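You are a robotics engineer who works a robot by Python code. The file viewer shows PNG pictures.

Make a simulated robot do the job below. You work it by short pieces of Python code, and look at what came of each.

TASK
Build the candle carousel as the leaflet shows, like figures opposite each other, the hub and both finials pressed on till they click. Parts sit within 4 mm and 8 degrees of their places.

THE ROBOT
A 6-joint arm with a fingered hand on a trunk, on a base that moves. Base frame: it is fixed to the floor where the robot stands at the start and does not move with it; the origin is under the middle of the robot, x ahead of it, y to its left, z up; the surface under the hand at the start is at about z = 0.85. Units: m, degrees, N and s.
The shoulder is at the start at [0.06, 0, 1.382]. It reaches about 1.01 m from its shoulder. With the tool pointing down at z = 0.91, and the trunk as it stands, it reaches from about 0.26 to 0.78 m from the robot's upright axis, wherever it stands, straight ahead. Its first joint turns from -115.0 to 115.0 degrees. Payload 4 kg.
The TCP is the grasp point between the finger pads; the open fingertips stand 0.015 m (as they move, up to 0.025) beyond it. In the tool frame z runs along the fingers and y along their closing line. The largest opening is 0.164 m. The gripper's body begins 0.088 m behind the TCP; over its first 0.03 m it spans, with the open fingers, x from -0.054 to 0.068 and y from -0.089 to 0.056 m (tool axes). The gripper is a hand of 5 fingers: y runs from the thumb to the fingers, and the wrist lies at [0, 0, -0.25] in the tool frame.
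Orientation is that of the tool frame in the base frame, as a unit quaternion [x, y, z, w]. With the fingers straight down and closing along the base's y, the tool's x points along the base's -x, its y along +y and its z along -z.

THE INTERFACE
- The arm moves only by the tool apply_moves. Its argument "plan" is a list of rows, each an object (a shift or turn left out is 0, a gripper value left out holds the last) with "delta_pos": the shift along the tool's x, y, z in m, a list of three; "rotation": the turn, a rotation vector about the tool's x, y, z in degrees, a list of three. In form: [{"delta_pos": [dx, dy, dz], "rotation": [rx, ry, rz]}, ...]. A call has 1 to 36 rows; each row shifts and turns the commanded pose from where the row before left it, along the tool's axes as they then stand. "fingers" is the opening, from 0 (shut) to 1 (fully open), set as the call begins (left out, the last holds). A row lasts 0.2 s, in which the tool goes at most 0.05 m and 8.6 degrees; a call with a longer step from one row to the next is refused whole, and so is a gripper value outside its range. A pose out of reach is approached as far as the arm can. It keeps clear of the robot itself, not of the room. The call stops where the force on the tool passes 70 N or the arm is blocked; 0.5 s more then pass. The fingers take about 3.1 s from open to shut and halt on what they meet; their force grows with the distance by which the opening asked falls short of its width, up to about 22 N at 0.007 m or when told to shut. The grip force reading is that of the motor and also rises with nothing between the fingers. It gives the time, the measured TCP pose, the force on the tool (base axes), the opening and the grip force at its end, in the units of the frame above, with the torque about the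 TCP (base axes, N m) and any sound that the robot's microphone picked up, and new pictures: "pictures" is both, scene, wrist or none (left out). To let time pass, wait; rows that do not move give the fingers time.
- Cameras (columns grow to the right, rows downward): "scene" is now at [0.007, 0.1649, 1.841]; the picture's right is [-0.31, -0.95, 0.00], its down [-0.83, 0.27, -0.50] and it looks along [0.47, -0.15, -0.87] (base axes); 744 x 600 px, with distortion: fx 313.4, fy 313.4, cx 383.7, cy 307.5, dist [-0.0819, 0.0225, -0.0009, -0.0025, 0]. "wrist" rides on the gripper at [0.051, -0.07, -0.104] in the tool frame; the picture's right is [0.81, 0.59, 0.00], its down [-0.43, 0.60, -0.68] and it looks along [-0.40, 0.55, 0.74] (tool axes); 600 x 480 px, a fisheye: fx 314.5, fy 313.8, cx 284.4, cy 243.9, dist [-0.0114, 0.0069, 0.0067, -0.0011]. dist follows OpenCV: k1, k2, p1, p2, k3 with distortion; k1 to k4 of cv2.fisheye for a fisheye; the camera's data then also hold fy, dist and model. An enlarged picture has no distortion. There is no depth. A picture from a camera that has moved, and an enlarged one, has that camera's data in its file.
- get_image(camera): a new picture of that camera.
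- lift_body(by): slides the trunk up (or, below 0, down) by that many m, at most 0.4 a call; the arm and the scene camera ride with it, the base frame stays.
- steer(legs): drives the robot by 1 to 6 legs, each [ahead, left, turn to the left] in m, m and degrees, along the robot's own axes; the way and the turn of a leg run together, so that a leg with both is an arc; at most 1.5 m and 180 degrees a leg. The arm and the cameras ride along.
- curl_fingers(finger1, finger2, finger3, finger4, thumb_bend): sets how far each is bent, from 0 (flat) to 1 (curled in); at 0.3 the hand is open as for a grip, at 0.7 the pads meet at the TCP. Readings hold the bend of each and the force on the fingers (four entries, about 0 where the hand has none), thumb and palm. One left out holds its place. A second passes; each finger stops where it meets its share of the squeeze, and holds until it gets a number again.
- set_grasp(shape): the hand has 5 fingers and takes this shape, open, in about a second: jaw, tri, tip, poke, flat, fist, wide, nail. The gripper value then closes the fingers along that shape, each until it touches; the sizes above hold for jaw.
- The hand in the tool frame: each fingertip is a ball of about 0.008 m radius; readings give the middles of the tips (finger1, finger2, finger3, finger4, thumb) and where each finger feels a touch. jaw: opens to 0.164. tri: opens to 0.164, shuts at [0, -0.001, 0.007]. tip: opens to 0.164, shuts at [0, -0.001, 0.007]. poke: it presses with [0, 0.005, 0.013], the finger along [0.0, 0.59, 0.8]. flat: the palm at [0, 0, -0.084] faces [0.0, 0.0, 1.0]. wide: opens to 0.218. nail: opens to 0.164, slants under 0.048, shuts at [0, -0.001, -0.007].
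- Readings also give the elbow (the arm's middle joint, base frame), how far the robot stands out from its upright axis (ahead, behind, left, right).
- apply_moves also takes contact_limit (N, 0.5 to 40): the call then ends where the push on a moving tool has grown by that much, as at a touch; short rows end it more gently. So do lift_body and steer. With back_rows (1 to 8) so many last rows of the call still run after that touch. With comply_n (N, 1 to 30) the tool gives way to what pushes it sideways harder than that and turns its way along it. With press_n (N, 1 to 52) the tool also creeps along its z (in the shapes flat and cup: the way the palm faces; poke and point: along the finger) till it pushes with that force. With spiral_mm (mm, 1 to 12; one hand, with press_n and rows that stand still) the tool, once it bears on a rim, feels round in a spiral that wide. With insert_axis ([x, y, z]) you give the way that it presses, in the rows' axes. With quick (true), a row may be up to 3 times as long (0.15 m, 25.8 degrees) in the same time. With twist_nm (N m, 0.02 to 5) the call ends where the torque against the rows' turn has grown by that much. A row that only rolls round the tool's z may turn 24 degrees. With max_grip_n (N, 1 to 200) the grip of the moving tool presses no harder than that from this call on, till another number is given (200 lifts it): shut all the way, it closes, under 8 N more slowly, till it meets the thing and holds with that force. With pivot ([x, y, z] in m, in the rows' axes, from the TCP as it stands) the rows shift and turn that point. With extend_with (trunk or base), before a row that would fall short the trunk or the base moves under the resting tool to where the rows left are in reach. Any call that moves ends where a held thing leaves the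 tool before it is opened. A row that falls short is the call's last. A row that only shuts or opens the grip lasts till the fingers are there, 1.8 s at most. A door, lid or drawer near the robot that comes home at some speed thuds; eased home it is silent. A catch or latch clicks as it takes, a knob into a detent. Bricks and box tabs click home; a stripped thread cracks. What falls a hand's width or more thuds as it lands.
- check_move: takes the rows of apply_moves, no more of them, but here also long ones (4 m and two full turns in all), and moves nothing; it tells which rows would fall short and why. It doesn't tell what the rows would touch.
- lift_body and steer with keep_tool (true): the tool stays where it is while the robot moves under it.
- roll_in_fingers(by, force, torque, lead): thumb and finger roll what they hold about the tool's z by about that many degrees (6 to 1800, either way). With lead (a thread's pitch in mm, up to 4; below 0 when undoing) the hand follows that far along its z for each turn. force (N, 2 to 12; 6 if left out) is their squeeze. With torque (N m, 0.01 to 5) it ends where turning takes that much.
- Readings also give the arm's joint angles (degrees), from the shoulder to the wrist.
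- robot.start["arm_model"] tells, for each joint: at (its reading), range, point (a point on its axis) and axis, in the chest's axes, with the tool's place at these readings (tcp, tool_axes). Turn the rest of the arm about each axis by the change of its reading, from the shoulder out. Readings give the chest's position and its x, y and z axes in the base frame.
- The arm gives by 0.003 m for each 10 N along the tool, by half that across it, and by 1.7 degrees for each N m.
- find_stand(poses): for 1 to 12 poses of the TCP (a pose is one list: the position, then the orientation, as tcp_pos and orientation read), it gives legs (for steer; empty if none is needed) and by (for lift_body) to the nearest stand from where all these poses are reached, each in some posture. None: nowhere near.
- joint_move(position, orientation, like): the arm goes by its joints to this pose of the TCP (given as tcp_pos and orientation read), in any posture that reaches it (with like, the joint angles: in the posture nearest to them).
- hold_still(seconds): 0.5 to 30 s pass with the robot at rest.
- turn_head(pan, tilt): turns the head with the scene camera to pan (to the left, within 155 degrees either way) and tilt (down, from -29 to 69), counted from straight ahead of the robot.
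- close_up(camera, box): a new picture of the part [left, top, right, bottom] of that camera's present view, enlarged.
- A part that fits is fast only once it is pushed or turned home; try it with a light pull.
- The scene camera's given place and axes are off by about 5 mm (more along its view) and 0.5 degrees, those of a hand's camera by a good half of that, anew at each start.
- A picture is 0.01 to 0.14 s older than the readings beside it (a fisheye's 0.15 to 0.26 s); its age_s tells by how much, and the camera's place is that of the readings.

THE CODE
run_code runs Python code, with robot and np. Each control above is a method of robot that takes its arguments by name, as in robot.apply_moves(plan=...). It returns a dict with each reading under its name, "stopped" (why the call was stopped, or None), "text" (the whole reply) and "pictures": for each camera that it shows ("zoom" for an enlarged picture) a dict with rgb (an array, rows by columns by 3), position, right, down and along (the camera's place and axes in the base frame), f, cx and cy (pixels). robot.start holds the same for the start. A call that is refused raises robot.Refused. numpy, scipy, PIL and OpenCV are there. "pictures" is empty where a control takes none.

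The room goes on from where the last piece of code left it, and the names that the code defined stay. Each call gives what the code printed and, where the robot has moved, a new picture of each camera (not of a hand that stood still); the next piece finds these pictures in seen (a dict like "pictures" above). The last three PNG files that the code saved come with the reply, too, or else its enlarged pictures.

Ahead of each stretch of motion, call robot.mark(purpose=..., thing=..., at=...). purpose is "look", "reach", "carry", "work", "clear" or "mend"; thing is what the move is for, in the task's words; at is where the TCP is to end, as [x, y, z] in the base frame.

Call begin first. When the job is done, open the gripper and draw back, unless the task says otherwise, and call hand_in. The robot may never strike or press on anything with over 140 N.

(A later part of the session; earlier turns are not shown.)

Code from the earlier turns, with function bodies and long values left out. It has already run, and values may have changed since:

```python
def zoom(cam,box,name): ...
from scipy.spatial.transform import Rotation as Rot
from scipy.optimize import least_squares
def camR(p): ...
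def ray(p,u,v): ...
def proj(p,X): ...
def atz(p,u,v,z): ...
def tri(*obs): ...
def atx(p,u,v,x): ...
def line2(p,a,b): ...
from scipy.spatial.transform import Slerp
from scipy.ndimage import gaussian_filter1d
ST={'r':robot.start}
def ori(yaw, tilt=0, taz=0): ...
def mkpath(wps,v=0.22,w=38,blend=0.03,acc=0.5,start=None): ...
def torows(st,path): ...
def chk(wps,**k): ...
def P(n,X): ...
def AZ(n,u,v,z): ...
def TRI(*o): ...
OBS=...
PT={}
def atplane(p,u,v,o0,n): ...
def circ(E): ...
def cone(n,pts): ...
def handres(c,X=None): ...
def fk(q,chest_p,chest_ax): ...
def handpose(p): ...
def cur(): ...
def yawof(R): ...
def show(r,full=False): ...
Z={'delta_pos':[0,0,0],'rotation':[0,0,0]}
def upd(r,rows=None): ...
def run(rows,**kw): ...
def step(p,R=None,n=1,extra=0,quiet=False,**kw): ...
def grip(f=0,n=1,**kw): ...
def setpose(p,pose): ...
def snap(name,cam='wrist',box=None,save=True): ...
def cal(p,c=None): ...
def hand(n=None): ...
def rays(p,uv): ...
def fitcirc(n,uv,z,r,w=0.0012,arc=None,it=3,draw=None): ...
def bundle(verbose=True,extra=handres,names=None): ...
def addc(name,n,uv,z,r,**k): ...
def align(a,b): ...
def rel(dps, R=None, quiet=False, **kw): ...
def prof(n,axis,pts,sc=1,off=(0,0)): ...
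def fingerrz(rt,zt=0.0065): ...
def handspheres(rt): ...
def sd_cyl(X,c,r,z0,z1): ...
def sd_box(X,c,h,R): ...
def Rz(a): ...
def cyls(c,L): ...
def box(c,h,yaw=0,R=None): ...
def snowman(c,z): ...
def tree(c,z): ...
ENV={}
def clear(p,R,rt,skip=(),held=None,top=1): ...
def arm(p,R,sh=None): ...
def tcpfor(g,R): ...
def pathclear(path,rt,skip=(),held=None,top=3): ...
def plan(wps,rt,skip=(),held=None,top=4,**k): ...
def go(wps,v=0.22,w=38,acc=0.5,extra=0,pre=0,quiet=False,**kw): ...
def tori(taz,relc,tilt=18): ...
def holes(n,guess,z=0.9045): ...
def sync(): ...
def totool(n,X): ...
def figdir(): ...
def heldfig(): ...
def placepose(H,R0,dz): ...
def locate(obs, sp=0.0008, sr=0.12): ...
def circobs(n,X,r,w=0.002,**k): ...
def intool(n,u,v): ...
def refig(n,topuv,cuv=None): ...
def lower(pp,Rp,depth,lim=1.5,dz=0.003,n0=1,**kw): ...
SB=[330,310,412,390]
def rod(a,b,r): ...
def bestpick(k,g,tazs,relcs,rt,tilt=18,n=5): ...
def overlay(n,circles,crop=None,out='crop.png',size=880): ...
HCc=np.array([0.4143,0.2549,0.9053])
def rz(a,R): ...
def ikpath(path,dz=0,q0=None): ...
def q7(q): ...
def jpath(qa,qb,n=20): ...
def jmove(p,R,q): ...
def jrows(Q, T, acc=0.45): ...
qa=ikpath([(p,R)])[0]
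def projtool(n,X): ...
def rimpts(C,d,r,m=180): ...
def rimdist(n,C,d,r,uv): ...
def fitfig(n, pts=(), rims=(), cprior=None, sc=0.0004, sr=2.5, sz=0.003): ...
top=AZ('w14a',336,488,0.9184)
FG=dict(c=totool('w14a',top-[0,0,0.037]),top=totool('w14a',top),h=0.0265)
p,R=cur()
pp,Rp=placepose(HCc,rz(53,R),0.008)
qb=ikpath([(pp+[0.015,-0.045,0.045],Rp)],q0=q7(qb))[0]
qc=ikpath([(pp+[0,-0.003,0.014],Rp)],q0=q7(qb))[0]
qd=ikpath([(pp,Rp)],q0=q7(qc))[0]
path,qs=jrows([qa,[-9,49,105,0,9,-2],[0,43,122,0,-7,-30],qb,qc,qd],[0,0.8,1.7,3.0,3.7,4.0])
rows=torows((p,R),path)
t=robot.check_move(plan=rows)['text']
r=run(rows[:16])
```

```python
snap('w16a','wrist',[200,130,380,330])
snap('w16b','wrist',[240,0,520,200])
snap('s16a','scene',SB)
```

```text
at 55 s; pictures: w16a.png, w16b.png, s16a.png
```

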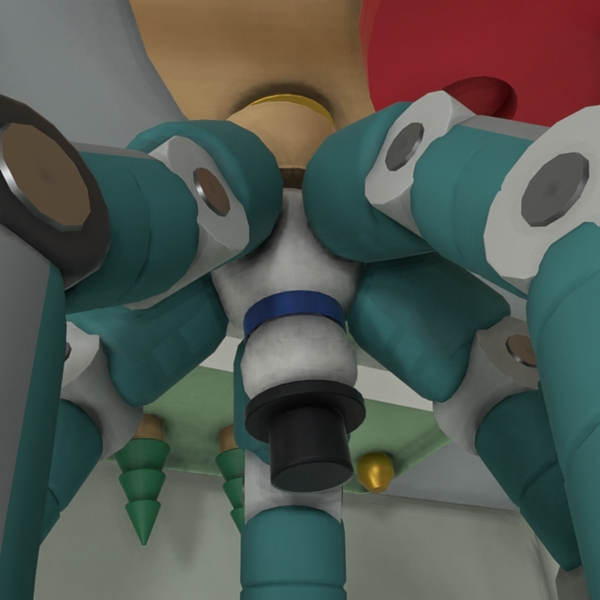

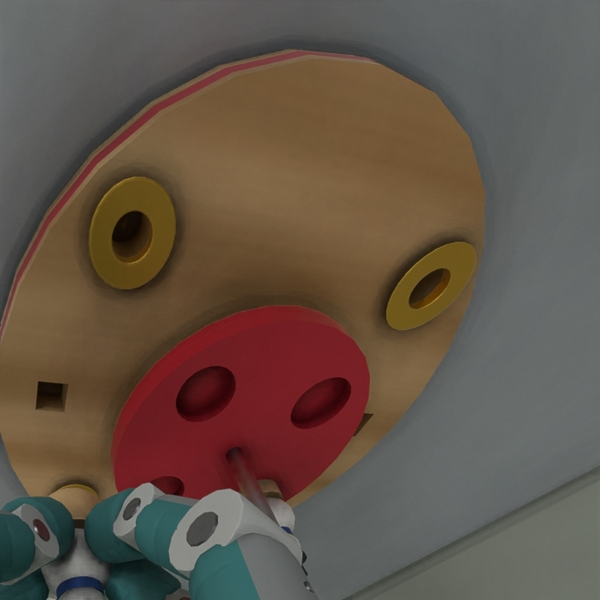

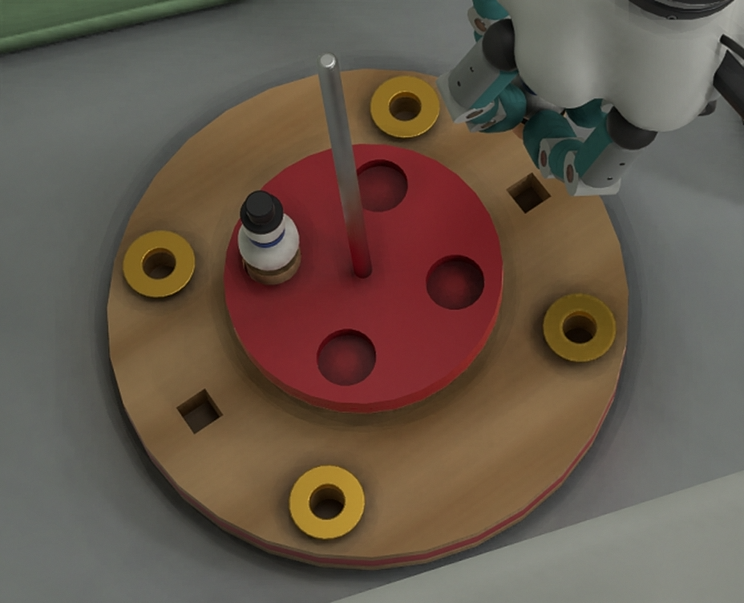

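```python
locate([circobs('w16b',PT['c4'],.0075,w=0.0012),circobs('w16b',PT['c3'],.0075,w=0.0012),('w16b',PT['s1'],51.5,396)])
hc=circobs('w16b',HCc,.0125);HCc=AZ('w16b',hc[2],hc[3],0.9053);print(HCc)
for k in range(2):fitfig('w16a',[(0.037,(312,474)),(0,(285,270))],[(-0.0265,.0115,(282,101)),(-0.0265,.0115,(250,107)),(-0.0265,.0115,(320,113)),(0.037,.0056,(312,490)),(0.037,.0056,(310,459))],cprior=[-0.001,-0.0002,0],sr=6)
d=figdir();print('lean in hand',np.degrees(np.arccos(-d[2])),np.degrees(np.arctan2(d[1],d[0])))
hp,hR=hand();dd=hR.apply(d);c=hp+hR.apply(FG['c'])
overlay('w16a',[(c+dd*0.037,.0056,(255,255,0),dd),(c-dd*0.0265,.0115,(0,255,255),dd),(c-dd*0.0105,.0115,(0,255,255),dd),(c+dd*0.028,.0087,(255,255,0),dd)],(160,80,420,520),size=520)
sync();R=cur()[1]
for a in(0,3,6,9):
    pp,Rp=placepose(HCc,rz(a,R),0.0)
    print(a,Rp.apply([0,0,-1]),clear(pp-[0,0,0.008],Rp,0.0235,top=3))
```

```text
w16b [131.5 237.3] [0.389  0.2063 0.8769] 7.4 0.92
   w16b [428.9 288.8] [0.3486 0.3327 0.8769] 7.34 0.57
locate ('wrist', 24) [-0.07  0.23  0.31] [-0.01 -0.06  0.08] res mm [0.11 0.07 0.18]
   w16b [205.  395.1] [0.4146 0.2557 0.9053] 12.47 0.75
[0.4146 0.2557 0.9053]
fig c [-1.25 -0.14  9.96] moved [-0.2   0.06  0.62] turned [-2.35  1.44] res [-0.2  0.8  1.1 -1.6  0.4 -0.7  0.8 -0.8 -0.6 -0.6  0.2  0.2 -0.4  0.2]
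fig c [-1.25 -0.13  9.97] moved [-0.    0.01  0.01] turned [-0.01 -0.01] res [-0.2  0.8  1.1 -1.6  0.4 -0.6  0.7 -0.8 -0.6 -0.6  0.2  0.  -0.  -0. ]
lean in hand 15.195976470255147 106.57134951187766
0 [-0.1834 -0.1873  0.965 ] [(6.4, 'platform', 4), (10.9, 'shaft', 2), (35.4, 'base', 4)]
3 [-0.1733 -0.1966  0.965 ] [(6.4, 'platform', 4), (9.2, 'shaft', 2), (34.4, 'figA', 2)]
6 [-0.1628 -0.2054  0.965 ] [(6.4, 'platform', 4), (7.4, 'shaft', 2), (33.1, 'figA', 2)]
9 [-0.1518 -0.2137  0.965 ] [(5.7, 'shaft', 2), (6.4, 'platform', 4), (31.9, 'figA', 2)]
at 55 s; pictures: crop.png
```

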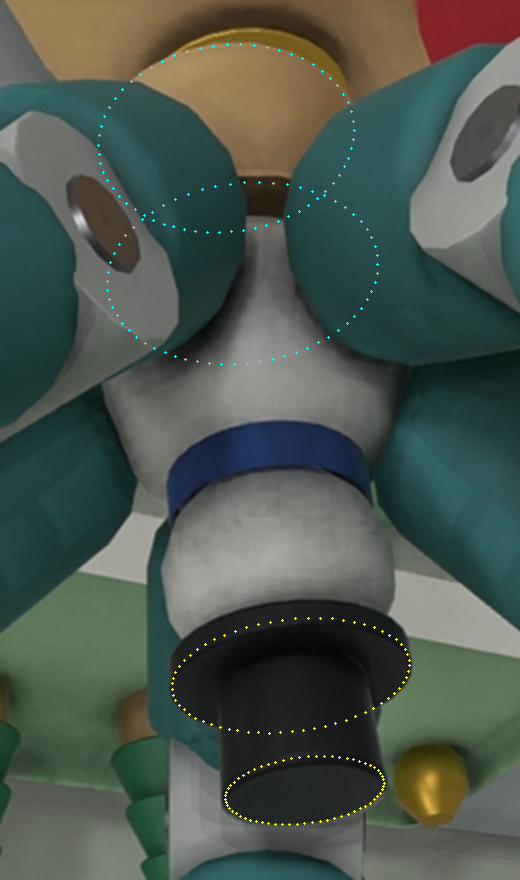

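```python
pp,Rp=placepose(HCc,rz(-1,R),0.007)
wp=[(pp+[0.002,-0.012,0.018],Rp,0.1),(pp,Rp,0.05)]
plan(wp,0.019,held=heldfig(),acc=0.35)
robot.mark(purpose='carry',thing='snowman',at=pp.tolist())
r=go(wp,acc=0.35)
snap('w17a','wrist',[200,130,380,330])
snap('w17b','wrist',[150,0,520,250])
```

```text
clearance [(5.5, 'platform', 9, 8), (11.0, 'shaft', 5, 8), (34.5, 'base', 9, 8), (40.0, 'figA', 1, 8)]
8 rows; every row is in reach
pose [0.4098 0.2542 0.948 ] z [ 0.1906  0.1871 -0.9637] yaw -28.4 {'stopped': None, 'tcp_pos': [0.409, 0.2535, 0.948], 'contact_force': [0.1, 0.1, -0.4], 'ft_torque': [0.03, 0.0, 0.02], 'opening': 0.0204, 'grasp_force': 5.2, 'finger forces': [3.3, 4.6, 5.5, 3.8, 5.1, 0.0], 'joint angles': [-2.9, 46.5, 0.0, 141.2, -28.5, -21.9, -30.9]}
  extra {'touch': [[0.0109, -0.0029, 0.0078], [0.0061, 0.0092, 0.0069], [-0.0083, 0.0103, 0.0076], [-0.013, -0.0034, 0.0076], [0.0006, -0.0118, 0.0069]]}
  err mm [-1.8813 -0.4658  0.4663] deg [ 0.1031 -0.3132  0.4069]
at 57 s; pictures: scene, wrist, w17a.png, w17b.png
```

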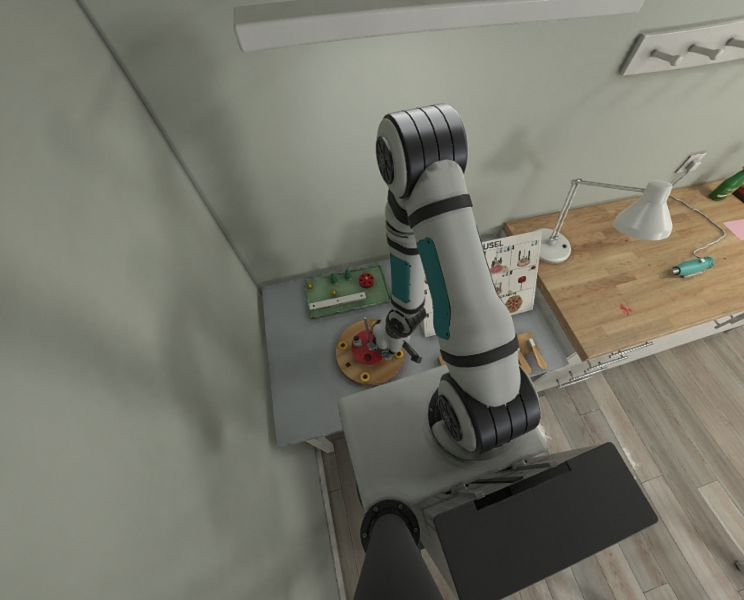

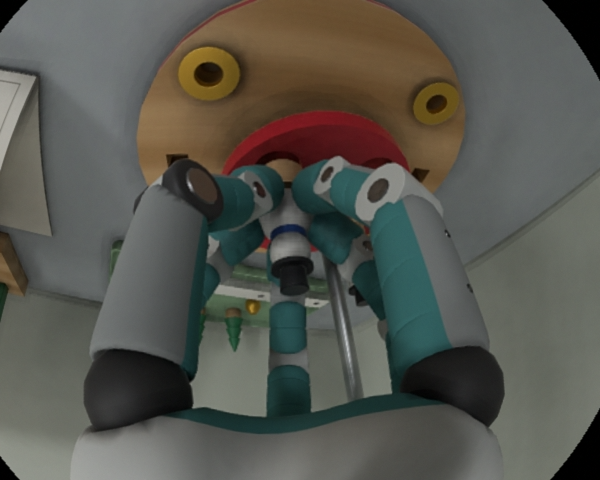

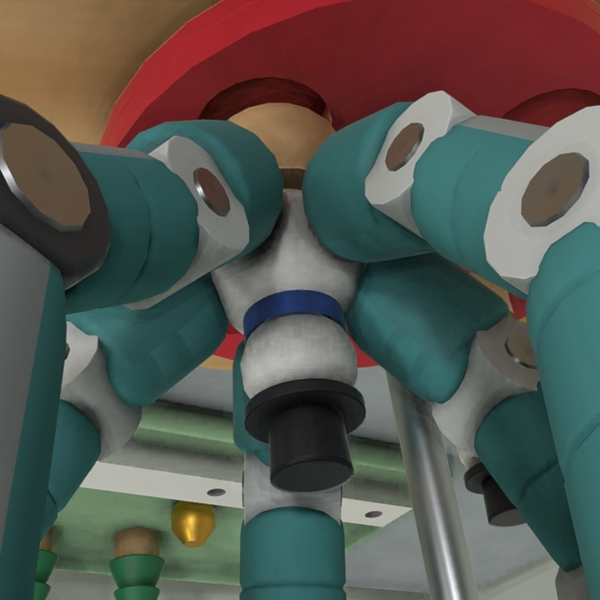

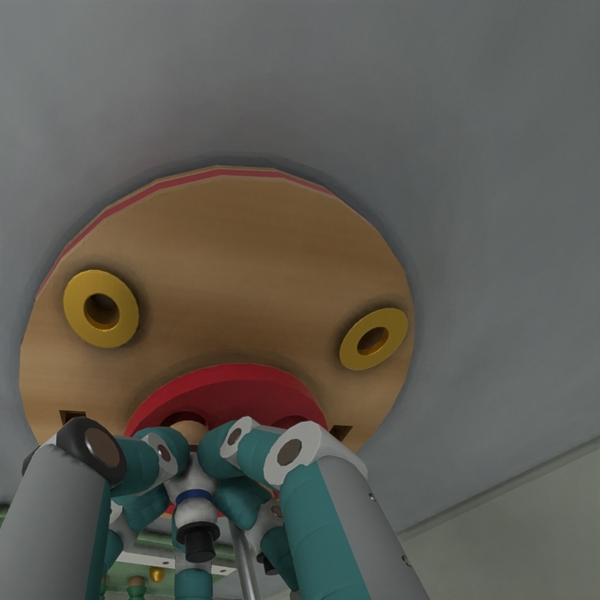

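```python
snap('w17c','wrist',[170,40,250,110],save=False);snap('w17d','wrist',[400,70,475,140],save=False)
locate([circobs('w17c',PT['c4'],.0075,w=0.002),circobs('w17d',PT['c3'],.0075,w=0.002),('w17a',PT['tree1'],P('w17a',PT['tree1'])[0],P('w17a',PT['tree1'])[1])][:2]+[('w17a',PT['beamh2'],216,492),('w17a',PT['beamh1'],373,514)])
hp,hR=hand();dd=hR.apply(figdir());b=hp+hR.apply(FG['c'])-dd*FG['h'];print(b,HCc,dd)
overlay('w17a',[(b,.0115,(0,255,255),dd),(HCc,.0125,(255,255,0))],(180,50,380,220))
```

```text
w17c [317.3 332.9] [0.389  0.2064 0.8769] 7.42 0.83
   w17d [257.8 332.6] [0.3485 0.332  0.8769] 7.37 0.89
locate ('wrist', 26) [-0.23 -0.22  0.4 ] [ 0.17 -0.01  0.05] res mm [0.07 0.07 0.27 0.3 ]
[0.4126 0.2556 0.9126] [0.4146 0.2557 0.9053] [-0.0056 -0.0047  1.    ]
at 57 s; pictures: crop.png
```

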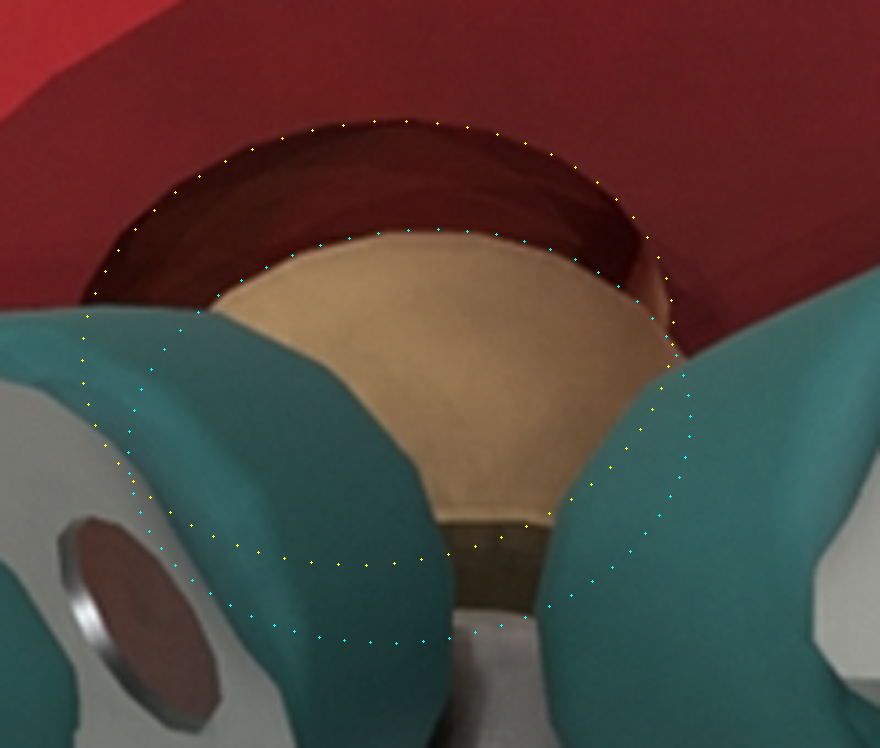

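```python
sync()
pp,Rp=placepose(HCc,cur()[1],0.0045)
robot.mark(purpose='carry',thing='snowman',at=(pp-[0,0,0.0125]).tolist())
r=lower(pp,Rp,0.0135,lim=1.5,dz=0.002,n0=2)
snap('w18a','wrist',[200,130,380,330])
snap('s18a','scene',SB)
```

```text
pose [0.4116 0.2547 0.9357] z [ 0.1796  0.1799 -0.9672] yaw -28.48 {'stopped': "stopped in row 9: the force on the tool changed by as much as was asked; the commanded pose now lies on the row's line, as far along as the tool got", 'tcp_pos': [0.4117, 0.2542, 0.9363], 'contact_force': [0.5, -0.4, -0.1], 'ft_torque': [0.0, 0.02, -0.03], 'opening': 0.02, 'grasp_force': 5.1, 'finger forces': [3.2, 4.6, 5.3, 4.4, 5.0, 0.1], 'joint angles': [-3.4, 48.9, 0.0, 139.2, -27.7, -21.5, -31.3]}
  extra {'touch': [[0.0112, -0.0029, 0.0089], [0.006, 0.009, 0.0072], [-0.0088, 0.0097, 0.0082], [-0.014, -0.0029, 0.0077], [0.0004, -0.0124, 0.0079]], 'stopped in row 9': "the force on the tool changed by as much as was asked; the commanded pose now lies on the row's line, as far along as the tool got"}
  sank mm [-0.1499  0.1363 -9.3128]
at 59 s; pictures: scene, wrist, w18a.png, s18a.png
```

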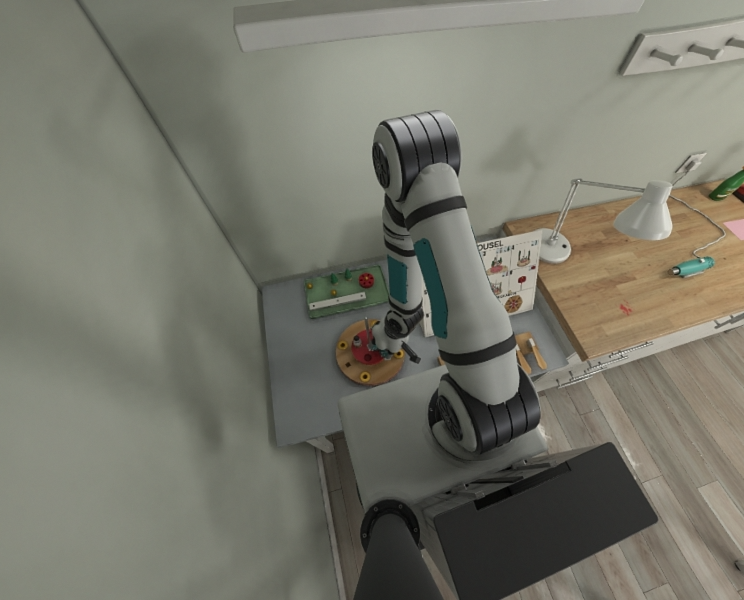

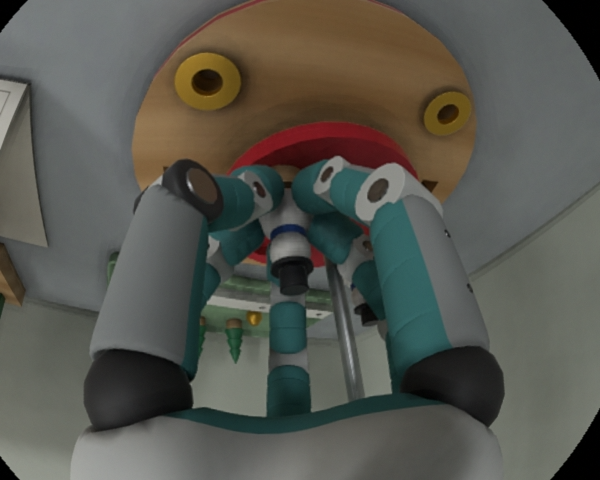

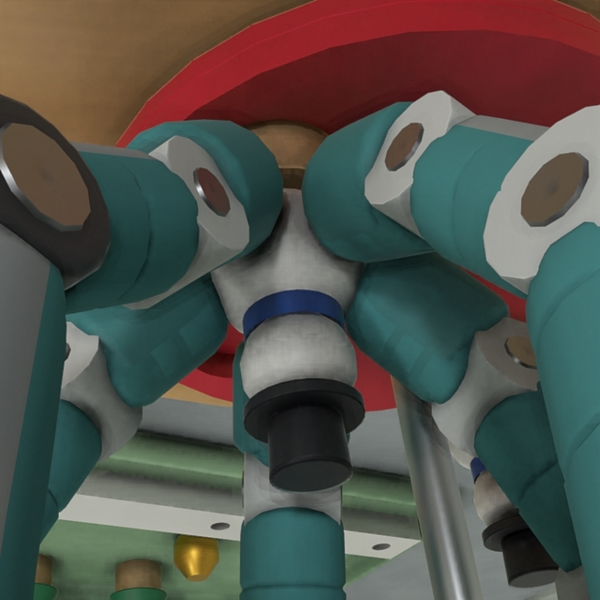

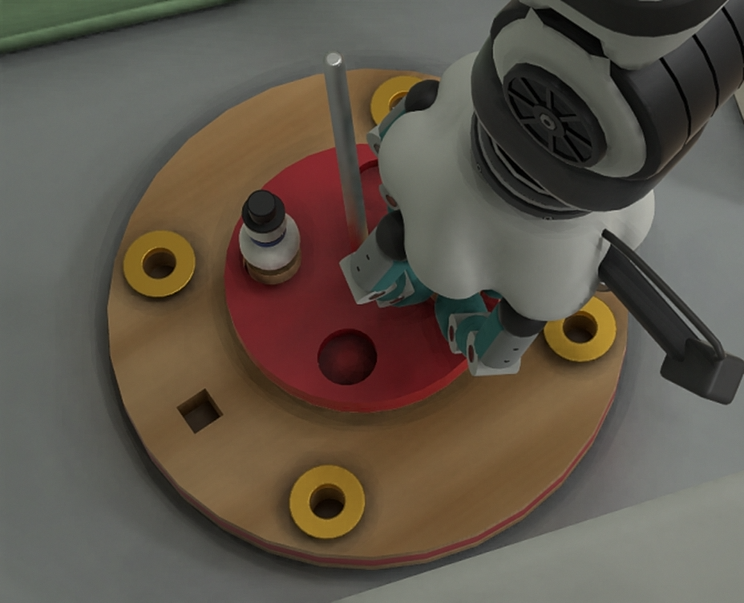

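```python
ENV['figC']=snowman(HCc,0.8965);ENV['shaft']=rod([0.432,0.29,0.87],[0.433,0.291,1.093],0.0045)
ENV['fin1']=cyls([0.7505,0.434],[(0.012,0.85,0.868),(0.007,0.85,0.875)]);ENV['fin2']=cyls(PT['fin2top'],[(0.012,0.85,0.868),(0.007,0.85,0.875)])
for k in('tree1','tree2'):ENV[k]=tree(PT[k],0.854)
for k in('tree2','tree1'):
    print(k);bestpick(k,np.r_[PT[k][:2],0.896],range(236,290,4),[-40,-36,-32,32,36,40],0.0235,tilt=21,n=6)
print('tree1 after tree2');e=ENV.pop('tree2');bestpick('tree1',np.r_[PT['tree1'][:2],0.896],range(130,190,6),[-36,36,108],0.0235,tilt=21,n=6);ENV['tree2']=e
```

```text
tree2
((12.7, 'wall', 3), 268, -32, np.float64(0.692))
((11.3, 'hub', 4), 268, -36, np.float64(0.692))
((11.3, 'hub', 4), 264, -32, np.float64(0.686))
((11.1, 'wall', 6), 272, -36, np.float64(0.698))
((11.1, 'wall', 6), 272, -40, np.float64(0.698))
((11.0, 'wall', 3), 272, -32, np.float64(0.698))
tree1
((9.1, 'tree2', 4), 244, 32, np.float64(0.657))
((9.1, 'tree2', 4), 240, 36, np.float64(0.652))
((9.1, 'tree2', 4), 236, 40, np.float64(0.647))
((9.1, 'tree2', 4), 236, -32, np.float64(0.647))
((8.9, 'tree2', 4), 240, -36, np.float64(0.652))
((8.6, 'tree2', 4), 244, -40, np.float64(0.657))
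tree1 after tree2
((14.9, 'fin2', 1), 130, 108, np.float64(0.672))
((14.9, 'fin2', 0), 130, 36, np.float64(0.672))
((13.9, 'fin2', 4), 130, -36, np.float64(0.672))
((12.0, 'fin2', 1), 136, 108, np.float64(0.664))
((12.0, 'fin2', 0), 136, 36, np.float64(0.664))
((11.0, 'fin2', 4), 136, -36, np.float64(0.664))
at 59 s; pictures: none, as the robot has not moved
```

```python
Rg=tori(267,-106,21);g=np.r_[PT['tree2'][:2],0.896];pg=tcpfor(g,Rg)
print(clear(pg,Rg,0.0235,top=4))
p,R=cur();q0=ikpath([(p,R)])[0]
q1=ikpath([(p+[0,0,0.048],R)])[0];q2=ikpath([(p+[0.035,-0.035,0.068],R)],q0=q7(q1))[0]
qh=ikpath([(pg+[0,0,0.042],Rg)],q0=[-2,62,0,85,35,30,-50])[0];qh2=ikpath([(pg+[-0.005,-0.003,0.085],Rg)],q0=q7(qh))[0]
Q=[q0,q1,q2,[3,42,128,0,-8,-48],[1,46,112,0,9,-40],qh2,qh];print(np.round(Q))
path,qs=jrows(Q,[0,0.6,1.1,1.9,2.6,3.7,4.2],acc=0.35)
print(np.array([x[0] for x in path[::2]]));pathclear([(p,R)]+path,0.0235,top=6)
rows=[Z]*2+torows((p,R),path);t=robot.check_move(plan=rows)['text'];print(t[:160],max(np.linalg.norm(w['delta_pos']) for w in rows),max(np.linalg.norm(w['rotation']) for w in rows))
```

```text
[(1.7, 'tree2', 3), (12.7, 'hub', 3), (13.6, 'wall', 2), (17.7, 'tree1', 0)]
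[[ -3.  49. 139. -28. -22. -31.]
 [ -3.  39. 144. -36. -17. -22.]
 [  3.  36. 140. -65. -12.   0.]
 [  3.  42. 128.   0.  -8. -48.]
 [  1.  46. 112.   0.   9. -40.]
 [  0.  66.  71.  30.  46. -39.]
 [ -0.  72.  66.  31.  45. -40.]]
[[0.4118 0.255  0.94  ]
 [0.4124 0.2554 0.9689]
 [0.4257 0.2445 0.9915]
 [0.4637 0.2139 1.001 ]
 [0.5153 0.1867 0.9945]
 [0.5553 0.1716 0.9886]
 [0.5979 0.1789 0.9911]
 [0.6426 0.1908 0.9873]
 [0.688  0.2206 0.9791]
 [0.7289 0.2648 0.9821]
 [0.743  0.281  0.9624]
 [0.7446 0.2822 0.9441]]
clearance [(0.1, 'figC', 2, 0), (0.7, 'shaft', 1, 5), (9.8, 'platform', 4, 0), (10.9, 'tree2', 3, 23), (13.6, 'wall', 2, 23), (26.0, 'leaflet', 5, 11)]
every row is in reach
fingertips at the last pose, as now bent (base frame): [[0.736, 0.297, 0.944], [0.756, 0.297, 0.944], [0.763, 0.279, 0.936], [0.745, 0.266 0.03099302883065688 6.4377622338297655
at 59 s; pictures: scene, wrist
```

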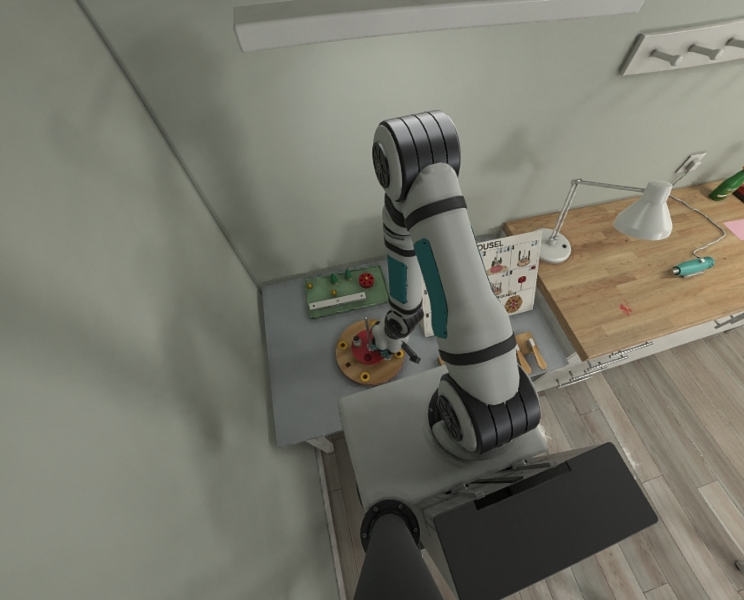

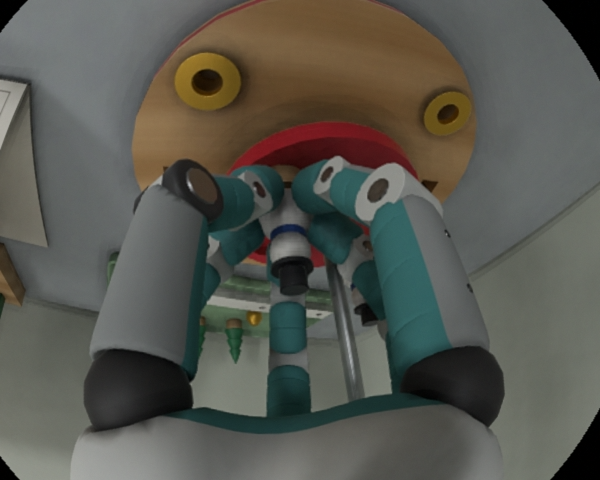

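```python
q2=ikpath([(p+[0.004,-0.04,0.062],R)],q0=q7(q1))[0]
Q=[q0,q1,q2,[6,41,130,0,-8,-52],[2,46,112,0,9,-42],qh2,qh];print(np.round(Q))
path,qs=jrows(Q,[0,0.6,1.05,1.95,2.65,3.75,4.25],acc=0.35)
pathclear([(p,R)]+path,0.025,top=6)
rows=[Z]*2+torows((p,R),path);t=robot.check_move(plan=rows)['text'];print(t[:60]);assert t.startswith('every')
```

```text
[[ -3.  49. 139. -28. -22. -31.]
 [ -3.  39. 144. -36. -17. -22.]
 [  5.  36. 144. -50. -15. -16.]
 [  6.  41. 130.   0.  -8. -52.]
 [  2.  46. 112.   0.   9. -42.]
 [  0.  66.  71.  30.  46. -39.]
 [ -0.  72.  66.  31.  45. -40.]]
clearance [(1.6, 'figC', 2, 0), (3.4, 'leaflet', 3, 11), (6.1, 'shaft', 5, 2), (9.5, 'platform', 4, 0), (11.9, 'tree2', 3, 24), (12.5, 'wall', 2, 24)]
every row is in reach
fingertips at the last pose, as now be
at 59 s; pictures: scene, wrist
```

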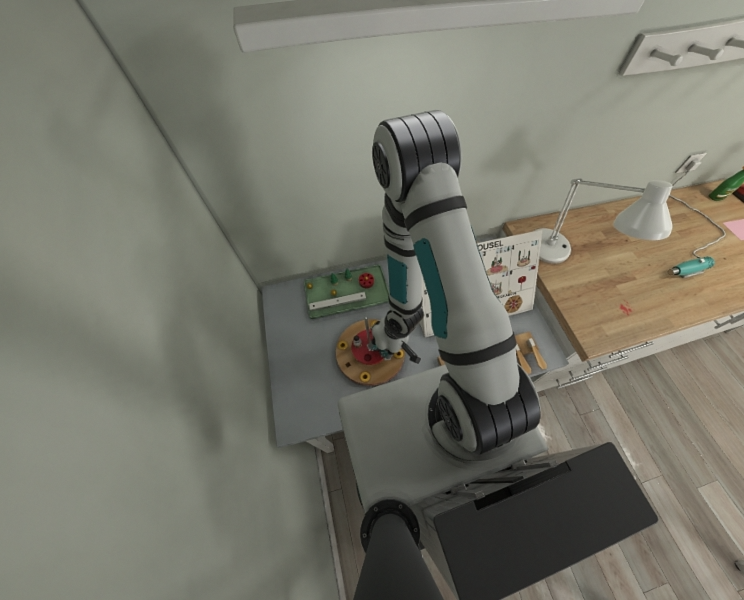

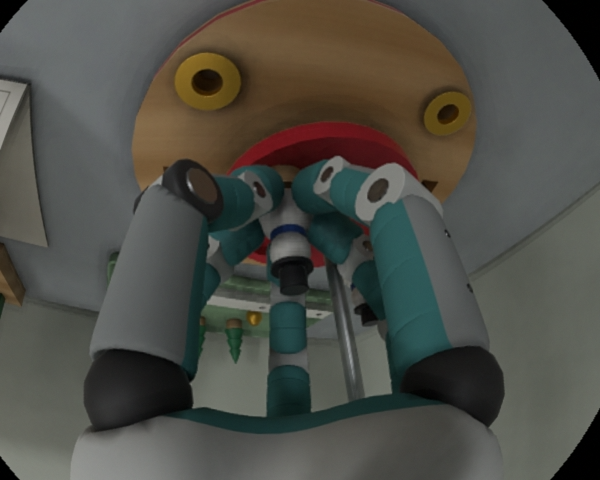

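```python
def pathclear(path,rt,skip=(),held=None,top=3):
    S=handspheres(rt);best={}
    pts=[]
    for (p,R),(q,Q) in zip(path[:-1],path[1:]):
        pts+=[(p,R),((p+q)/2,Slerp([0,1],Rot.concatenate([R,Q]))(0.5))]
    pts.append(path[-1])
    for i,(p,R) in enumerate(pts):
        for d,k,j in clear(p,R,S,skip,held,top=6):
            if k not in best or d<best[k][0]:best[k]=(d,k,j,i//2)
    print('clearance',sorted(best.values())[:top]);return {k:v[0] for k,v in best.items()}
Q=[q0,q1,q2,[2,41,129,0,-8,-46],[-4,46,112,0,9,-36],qh2,qh]
path,qs=jrows(Q,[0,0.6,1.05,1.95,2.65,3.75,4.25],acc=0.35)
c=pathclear([(p,R)]+path,0.025,top=6);assert c['leaflet']>15 and c['shaft']>5
rows=[Z]*2+torows((p,R),path);t=robot.check_move(plan=rows)['text'];assert t.startswith('every')
robot.mark(purpose='reach',thing='tree',at=path[-1][0].tolist())
r=run(rows,fingers=0.205);show(r);print((cur()[0]-path[-1][0])*1000)
snap('w19a','wrist',[200,90,380,270])
snap('s19a','scene',SB)
print(P('w19a',PT['tree2']))
```

```text
clearance [(1.6, 'figC', 2, 0), (6.1, 'shaft', 5, 2), (9.5, 'platform', 4, 0), (11.9, 'tree2', 3, 24), (12.5, 'wall', 2, 24), (31.1, 'leaflet', 3, 10)]
pose [0.7459 0.2808 0.9432] z [ 0.0216  0.3588 -0.9332] yaw -73.02 {'stopped': None, 'tcp_pos': [0.7453, 0.2804, 0.9434], 'contact_force': [0.2, 0.3, -0.4], 'ft_torque': [0.0, 0.02, 0.02], 'opening': 0.0337, 'grasp_force': 0.1, 'finger forces': [0.1, 0.1, 0.0, 0.1, 0.0, 0.1], 'joint angles': [0.1, 71.8, 0.0, 66.6, 30.9, 44.6, -40.0]}
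[ 1.2294 -1.4293 -0.829 ]
[260.2959 385.0593]
at 66 s; pictures: scene, wrist, w19a.png, s19a.png
```

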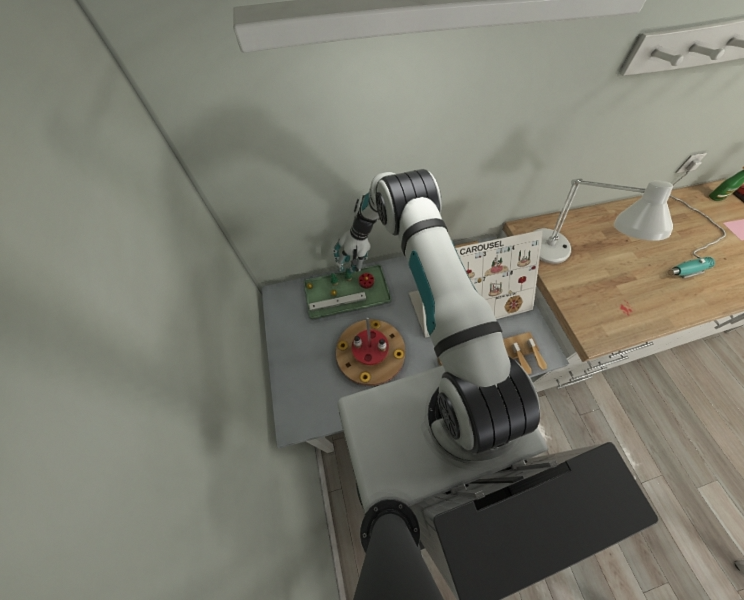

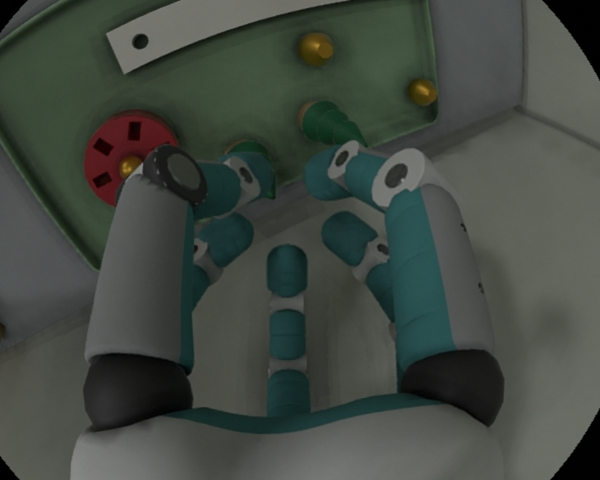

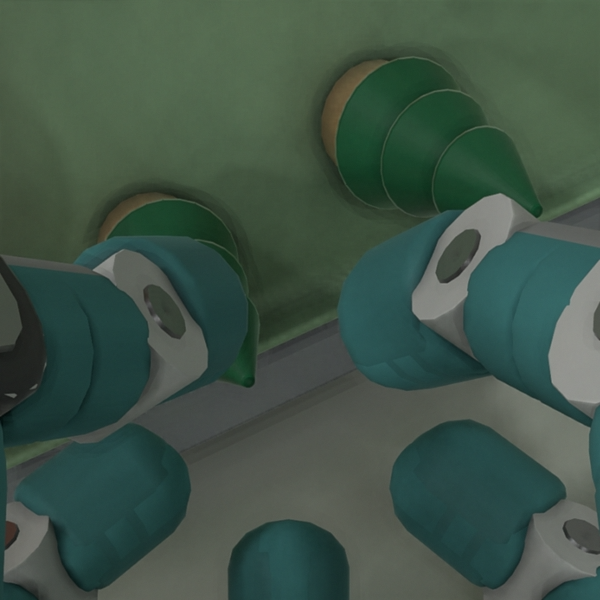

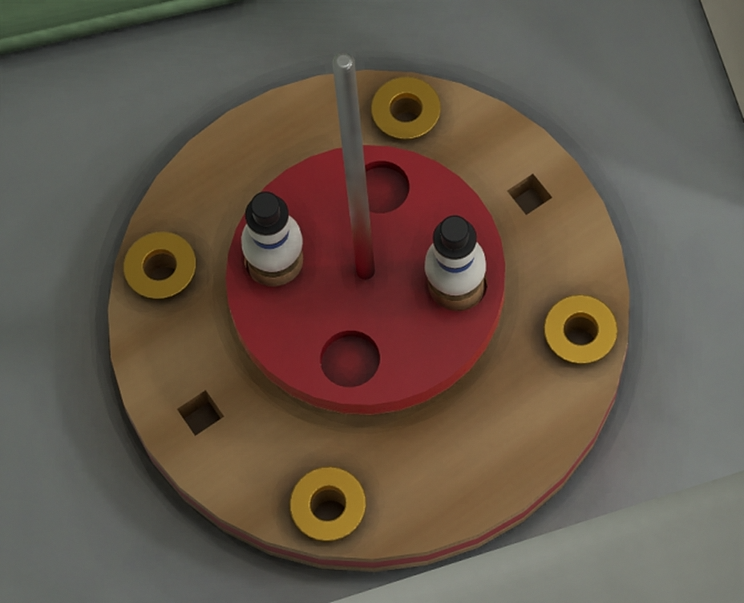

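```python
snap('w19b','wrist',[280,20,450,130])
snap('w19c','wrist',[75,15,205,215])
def cupsloc(n,ks=('c1','c2','c3','c4')):
    obs=[]
    for k in ks:
        u,c,rr,q=fitcirc(n,P(n,PT[k]),PT[k][2],.0074,w=0.0016,it=4)
        if q>0.55:obs.append((n,PT[k],u[0],u[1]))
    locate(obs,sr=0.05)
cupsloc('s19a')
HD,HB=holes('s19a',[(349,358),(381,187)])
print('shaft top',AZ('s19a',344,62,1.095),'hats',AZ('s19a',264,205,0.9595),AZ('s19a',454,228,0.9595))
```

```text
locate ('scene', 29) [-0.14  0.04  0.3 ] [ 0.    0.   -0.01] res mm [0.15 0.2  0.05 0.1 ]
s19a holes [[0.3965, 0.3078], [0.4684, 0.2725]] q [0.94, 0.54] centre [0.4325 0.2902 0.9045] az [153.8 333.8]
shaft top [0.4326 0.2892 1.095 ] hats [0.4501 0.3257 0.9595] [0.4163 0.2548 0.9595]
at 66 s; pictures: w19b.png, w19c.png
```

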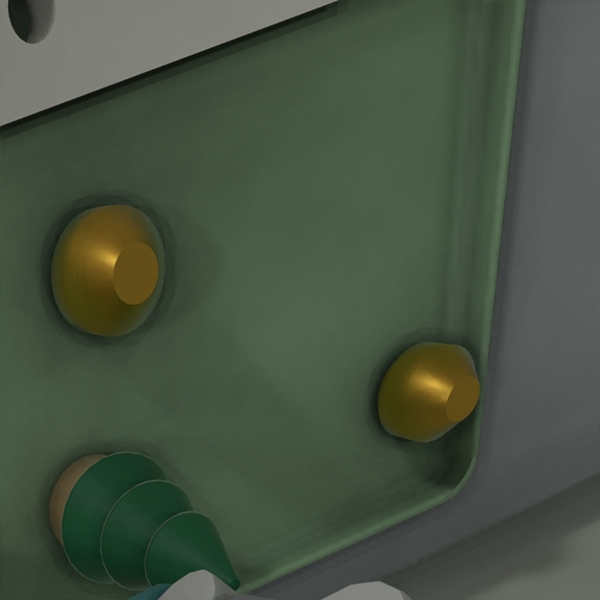

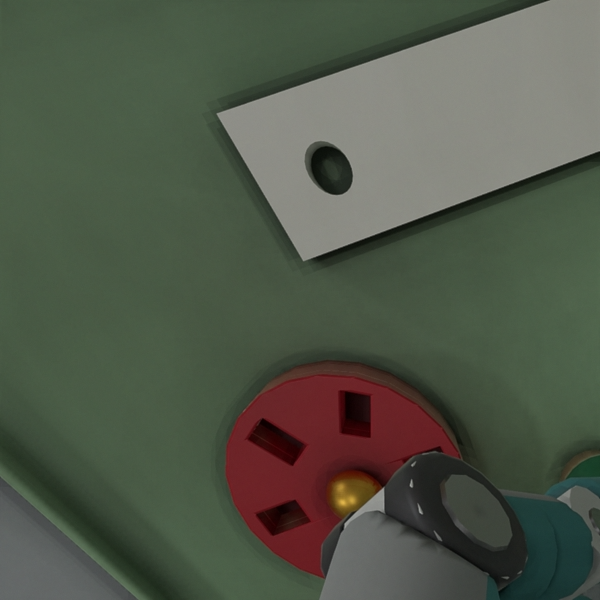

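```python
addc('beamh3','w19c',(328,168),.866,.0044,w=0.001)
OBS['fin2top'].append(('w19b',135.5,273));OBS['fin1top']=[('w15c',520,418),('w19b',462,399)];OBS['tree1'].append(('w19b',236,586));OBS['tree2'].append(('w19a',249,382))
bundle(verbose=['beamh3','fin2top','fin1top','tree1','tree2'])
print(hand()[0]-cur()[0]);sync()
tip=AZ('w19a',249,382,PT['tree2'][2]);print(tip)
print('rims',[fitcirc('w19b',P('w19b',np.r_[PT['tree1'][:2],z]),z,r_,w=0.001,arc=(100,260))[1:] for z,r_ in[(0.870,.014),(0.886,.011),(0.901,.0086)]])
print('hub slots',np.array([AZ('w19c',u,v,0.8735) for u,v in[(339,390),(370,393),(370,437),(340,435),(262,418),(307,446),(293,464),(246,437)]]))
g=np.r_[tip[:2],0.8965];pg=tcpfor(g,Rg)
robot.mark(purpose='reach',thing='tree',at=pg.tolist())
r=go([(pg+[0,0,0.03],Rg,0.06),(pg,Rg,0.06)],acc=0.35)
snap('w20a','wrist',[200,130,380,330])
r=grip(0,max_grip_n=5)
snap('w20b','wrist',[200,130,380,330])
```

```text
beamh3 w19c [328.6 168.1] [0.6481 0.2595 0.866 ] r 4.49 q 1.0
wrist [-2.49 -0.68 -0.01] [-0.01  0.24  0.17] sd [0.2  0.56 0.6 ] [0.08 0.06 0.06]
scene [-2.88  1.73  3.93] [-0.02 -0.47  0.15] sd [1.96 2.32 1.56] [0.12 0.1  0.07]
beamh3 [0.6485 0.2606 0.8656] [0.5 0.3 0.3 0.3 0.4 0.1 0. ] sd [0.6 0.4 0.9]
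tree2 [0.7444 0.2843 0.9197] [0.2 0.5 0.3 0.3 0.2 0.3 0.1] sd [0.7 0.4 1. ]
tree1 [0.7414 0.3398 0.9195] [0.7 0.5 0.1 0.3 0.2] sd [0.9 0.6 1. ]
fin2top [0.6957 0.3535 0.8739] [0.2 0.8 0.2 0.2 0.2] sd [0.6 0.4 0.9]
fin1top [0.7527 0.4334 0.8734] [0.1 0.1] sd [1.  0.7 1.3]
[0.0006 0.0009 0.0006]
[0.7443 0.2842 0.9197]
rims [(array([0.741 , 0.3392, 0.87  ]), np.float64(0.014579006747550692), 0.95), (array([0.7399, 0.339 , 0.886 ]), np.float64(0.01116068072931834), 0.625), (array([0.7403, 0.3386, 0.901 ]), np.float64(0.00878784874239831), 0.75)]
hub slots [[0.6851 0.2358 0.8735]
 [0.6885 0.2417 0.8735]
 [0.6974 0.2353 0.8735]
 [0.6939 0.2293 0.8735]
 [0.6833 0.2167 0.8735]
 [0.6929 0.2209 0.8735]
 [0.6951 0.2152 0.8735]
 [0.6854 0.2106 0.8735]]
pose [0.744  0.2823 0.9027] z [ 0.0187  0.3584 -0.9334] yaw -73.01 {'stopped': None, 'tcp_pos': [0.7434, 0.2827, 0.9027], 'contact_force': [-0.2, 0.1, -0.2], 'ft_torque': [-0.03, 0.03, 0.02], 'opening': 0.0337, 'grasp_force': 0.0, 'finger forces': [0.0, 0.0, 0.1, 0.1, 0.1, 0.0], 'joint angles': [0.1, 77.0, 0.0, 63.0, 31.6, 43.4, -41.1]}
  err mm [-0.1847  0.3545  0.1655] deg [ 0.0306  0.0084 -0.0126]
pose [0.7436 0.2819 0.9031] z [ 0.0189  0.3584 -0.9334] yaw -73.0 {'stopped': None, 'tcp_pos': [0.7433, 0.2814, 0.904], 'contact_force': [-0.6, 0.1, 3.7], 'ft_torque': [0.0, 0.02, -0.01], 'opening': 0.0096, 'grasp_force': 4.7, 'finger forces': [5.1, 6.3, 3.6, 5.5, 5.5, 0.1], 'joint angles': [0.1, 76.9, 0.0, 63.0, 31.5, 43.4, -41.0]}
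  extra {'mean force': [-0.22, -0.07, 0.81], 'touch': [[0.008, -0.0021, 0.0068], [0.0049, 0.0078, 0.0078], [-0.0057, 0.0083, 0.0054], [-0.0113, -0.0032, 0.0113], [0.0002, -0.0076, 0.0083]]}
  tips [[0.0129, -0.0043, 0.0061], [0.0095, 0.0133, 0.0074], [-0.0097, 0.0122, 0.0067], [-0.0147, -0.0045, 0.0071], [-0.0002, -0.0129, 0.0067]]
at 69 s; pictures: scene, wrist, w20a.png, w20b.png
```

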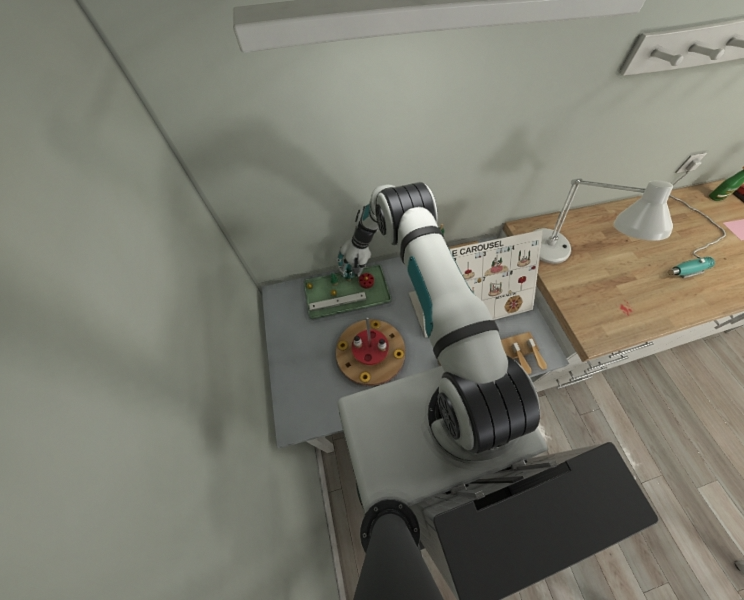

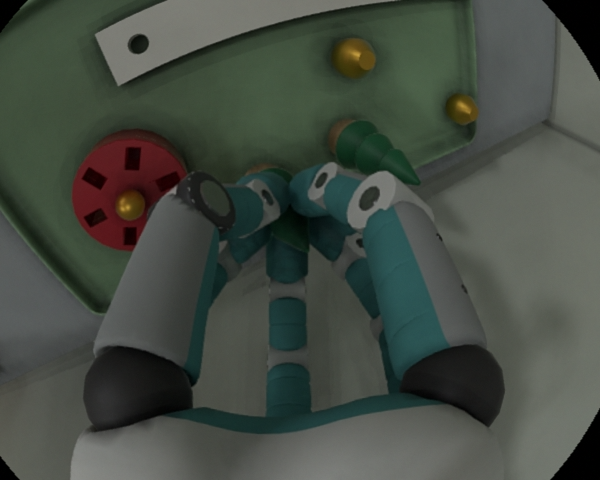

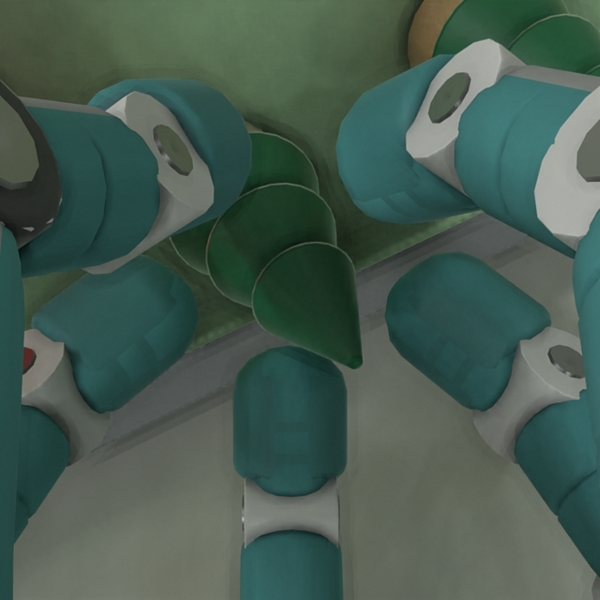

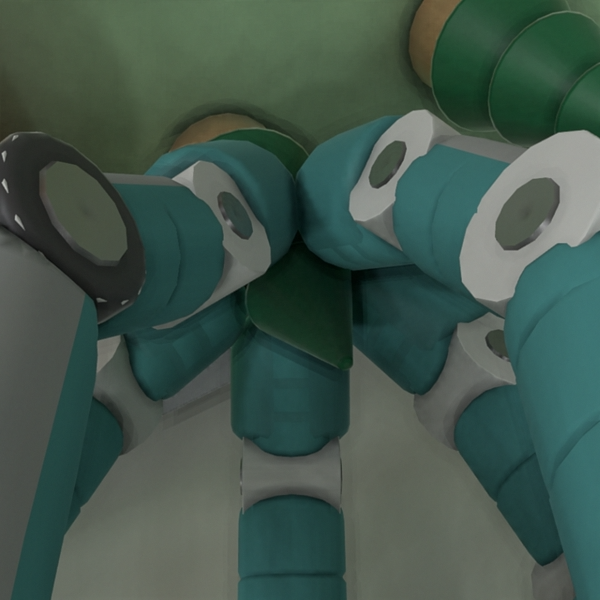

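```python
print(AZ('w20a',356,365,.9197),AZ('w20b',347,365,.9197))
top=AZ('w20b',347,365,.9197)
FG=dict(c=totool('w20b',top-[0,0,0.0232]),top=totool('w20b',top),h=0.042);print(FG)
dd=np.array([0,0,1.])
overlay('w20b',[(top-dd*0.0652,.0115,(0,255,255)),(top-dd*0.0497,.014,(255,255,0)),(top-dd*0.0197,.0086,(255,255,0))],(140,80,400,400),size=640)
def heldtree():
    d=figdir();return np.array([[*(FG['c']+d*s),r,9] for s,r in[(-FG['h']+0.0115,0.0125),(-0.022,0.0145),(-0.008,0.011),(0.006,0.009)]])
ENV.pop('tree2');ENV['figA']=snowman([0.4501,0.3257],0.8955);ENV['figC']=snowman([0.4155,0.2548],0.8955)
HB=np.array([0.4683,0.2725,0.9045])
p,R=cur();pp,Rp=placepose(HB,rz(333.8-267-2,R),0.008);print(pp,clear(pp-[0,0,0.016],Rp,0.019,top=4))
wp=[(p+[0,0,0.05],R,0.1),([0.66,0.27,0.99],rz(25,R),0.2),(pp+[0.05,-0.022,0.022],Rp,0.16),(pp+[0.002,-0.001,0.012],Rp,0.08),(pp,Rp,0.05)]
plan(wp,0.015,held=heldtree(),acc=0.45,top=8)
print(np.round(ikpath(mkpath(wp,acc=0.45)[1])[::4]))
```

```text
[0.7449 0.2849 0.9197] [0.744  0.2834 0.9197]
{'c': array([-0.001 , -0.    ,  0.0067]), 'top': array([ 0.0068,  0.0028, -0.0149]), 'h': 0.042}
[0.4695 0.2715 0.9611] [(7.5, 'figC', 0), (8.9, 'figA', 1), (11.2, 'shaft', 1), (18.2, 'platform', 3)]
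clearance [(-0.5, 'table', 9, 0), (6.5, 'platform', 9, 19), (11.9, 'shaft', 1, 19), (12.4, 'trayrim0', 9, 0), (16.9, 'figC', 0, 19), (17.6, 'wall', 5, 0), (18.3, 'figA', 1, 19), (18.7, 'hub', 3, 0)]
19 rows; every row is in reach
[[  0.  77.  63.  31.  44. -41.]
 [  0.  67.  73.  30.  46. -47.]
 [  0.  58.  89.  24.  48. -72.]
 [ -2.  52. 104.  16.  44. -92.]
 [ -4.  51. 112.  19.  37. -94.]]
at 69 s; pictures: scene, wrist, crop.png
```

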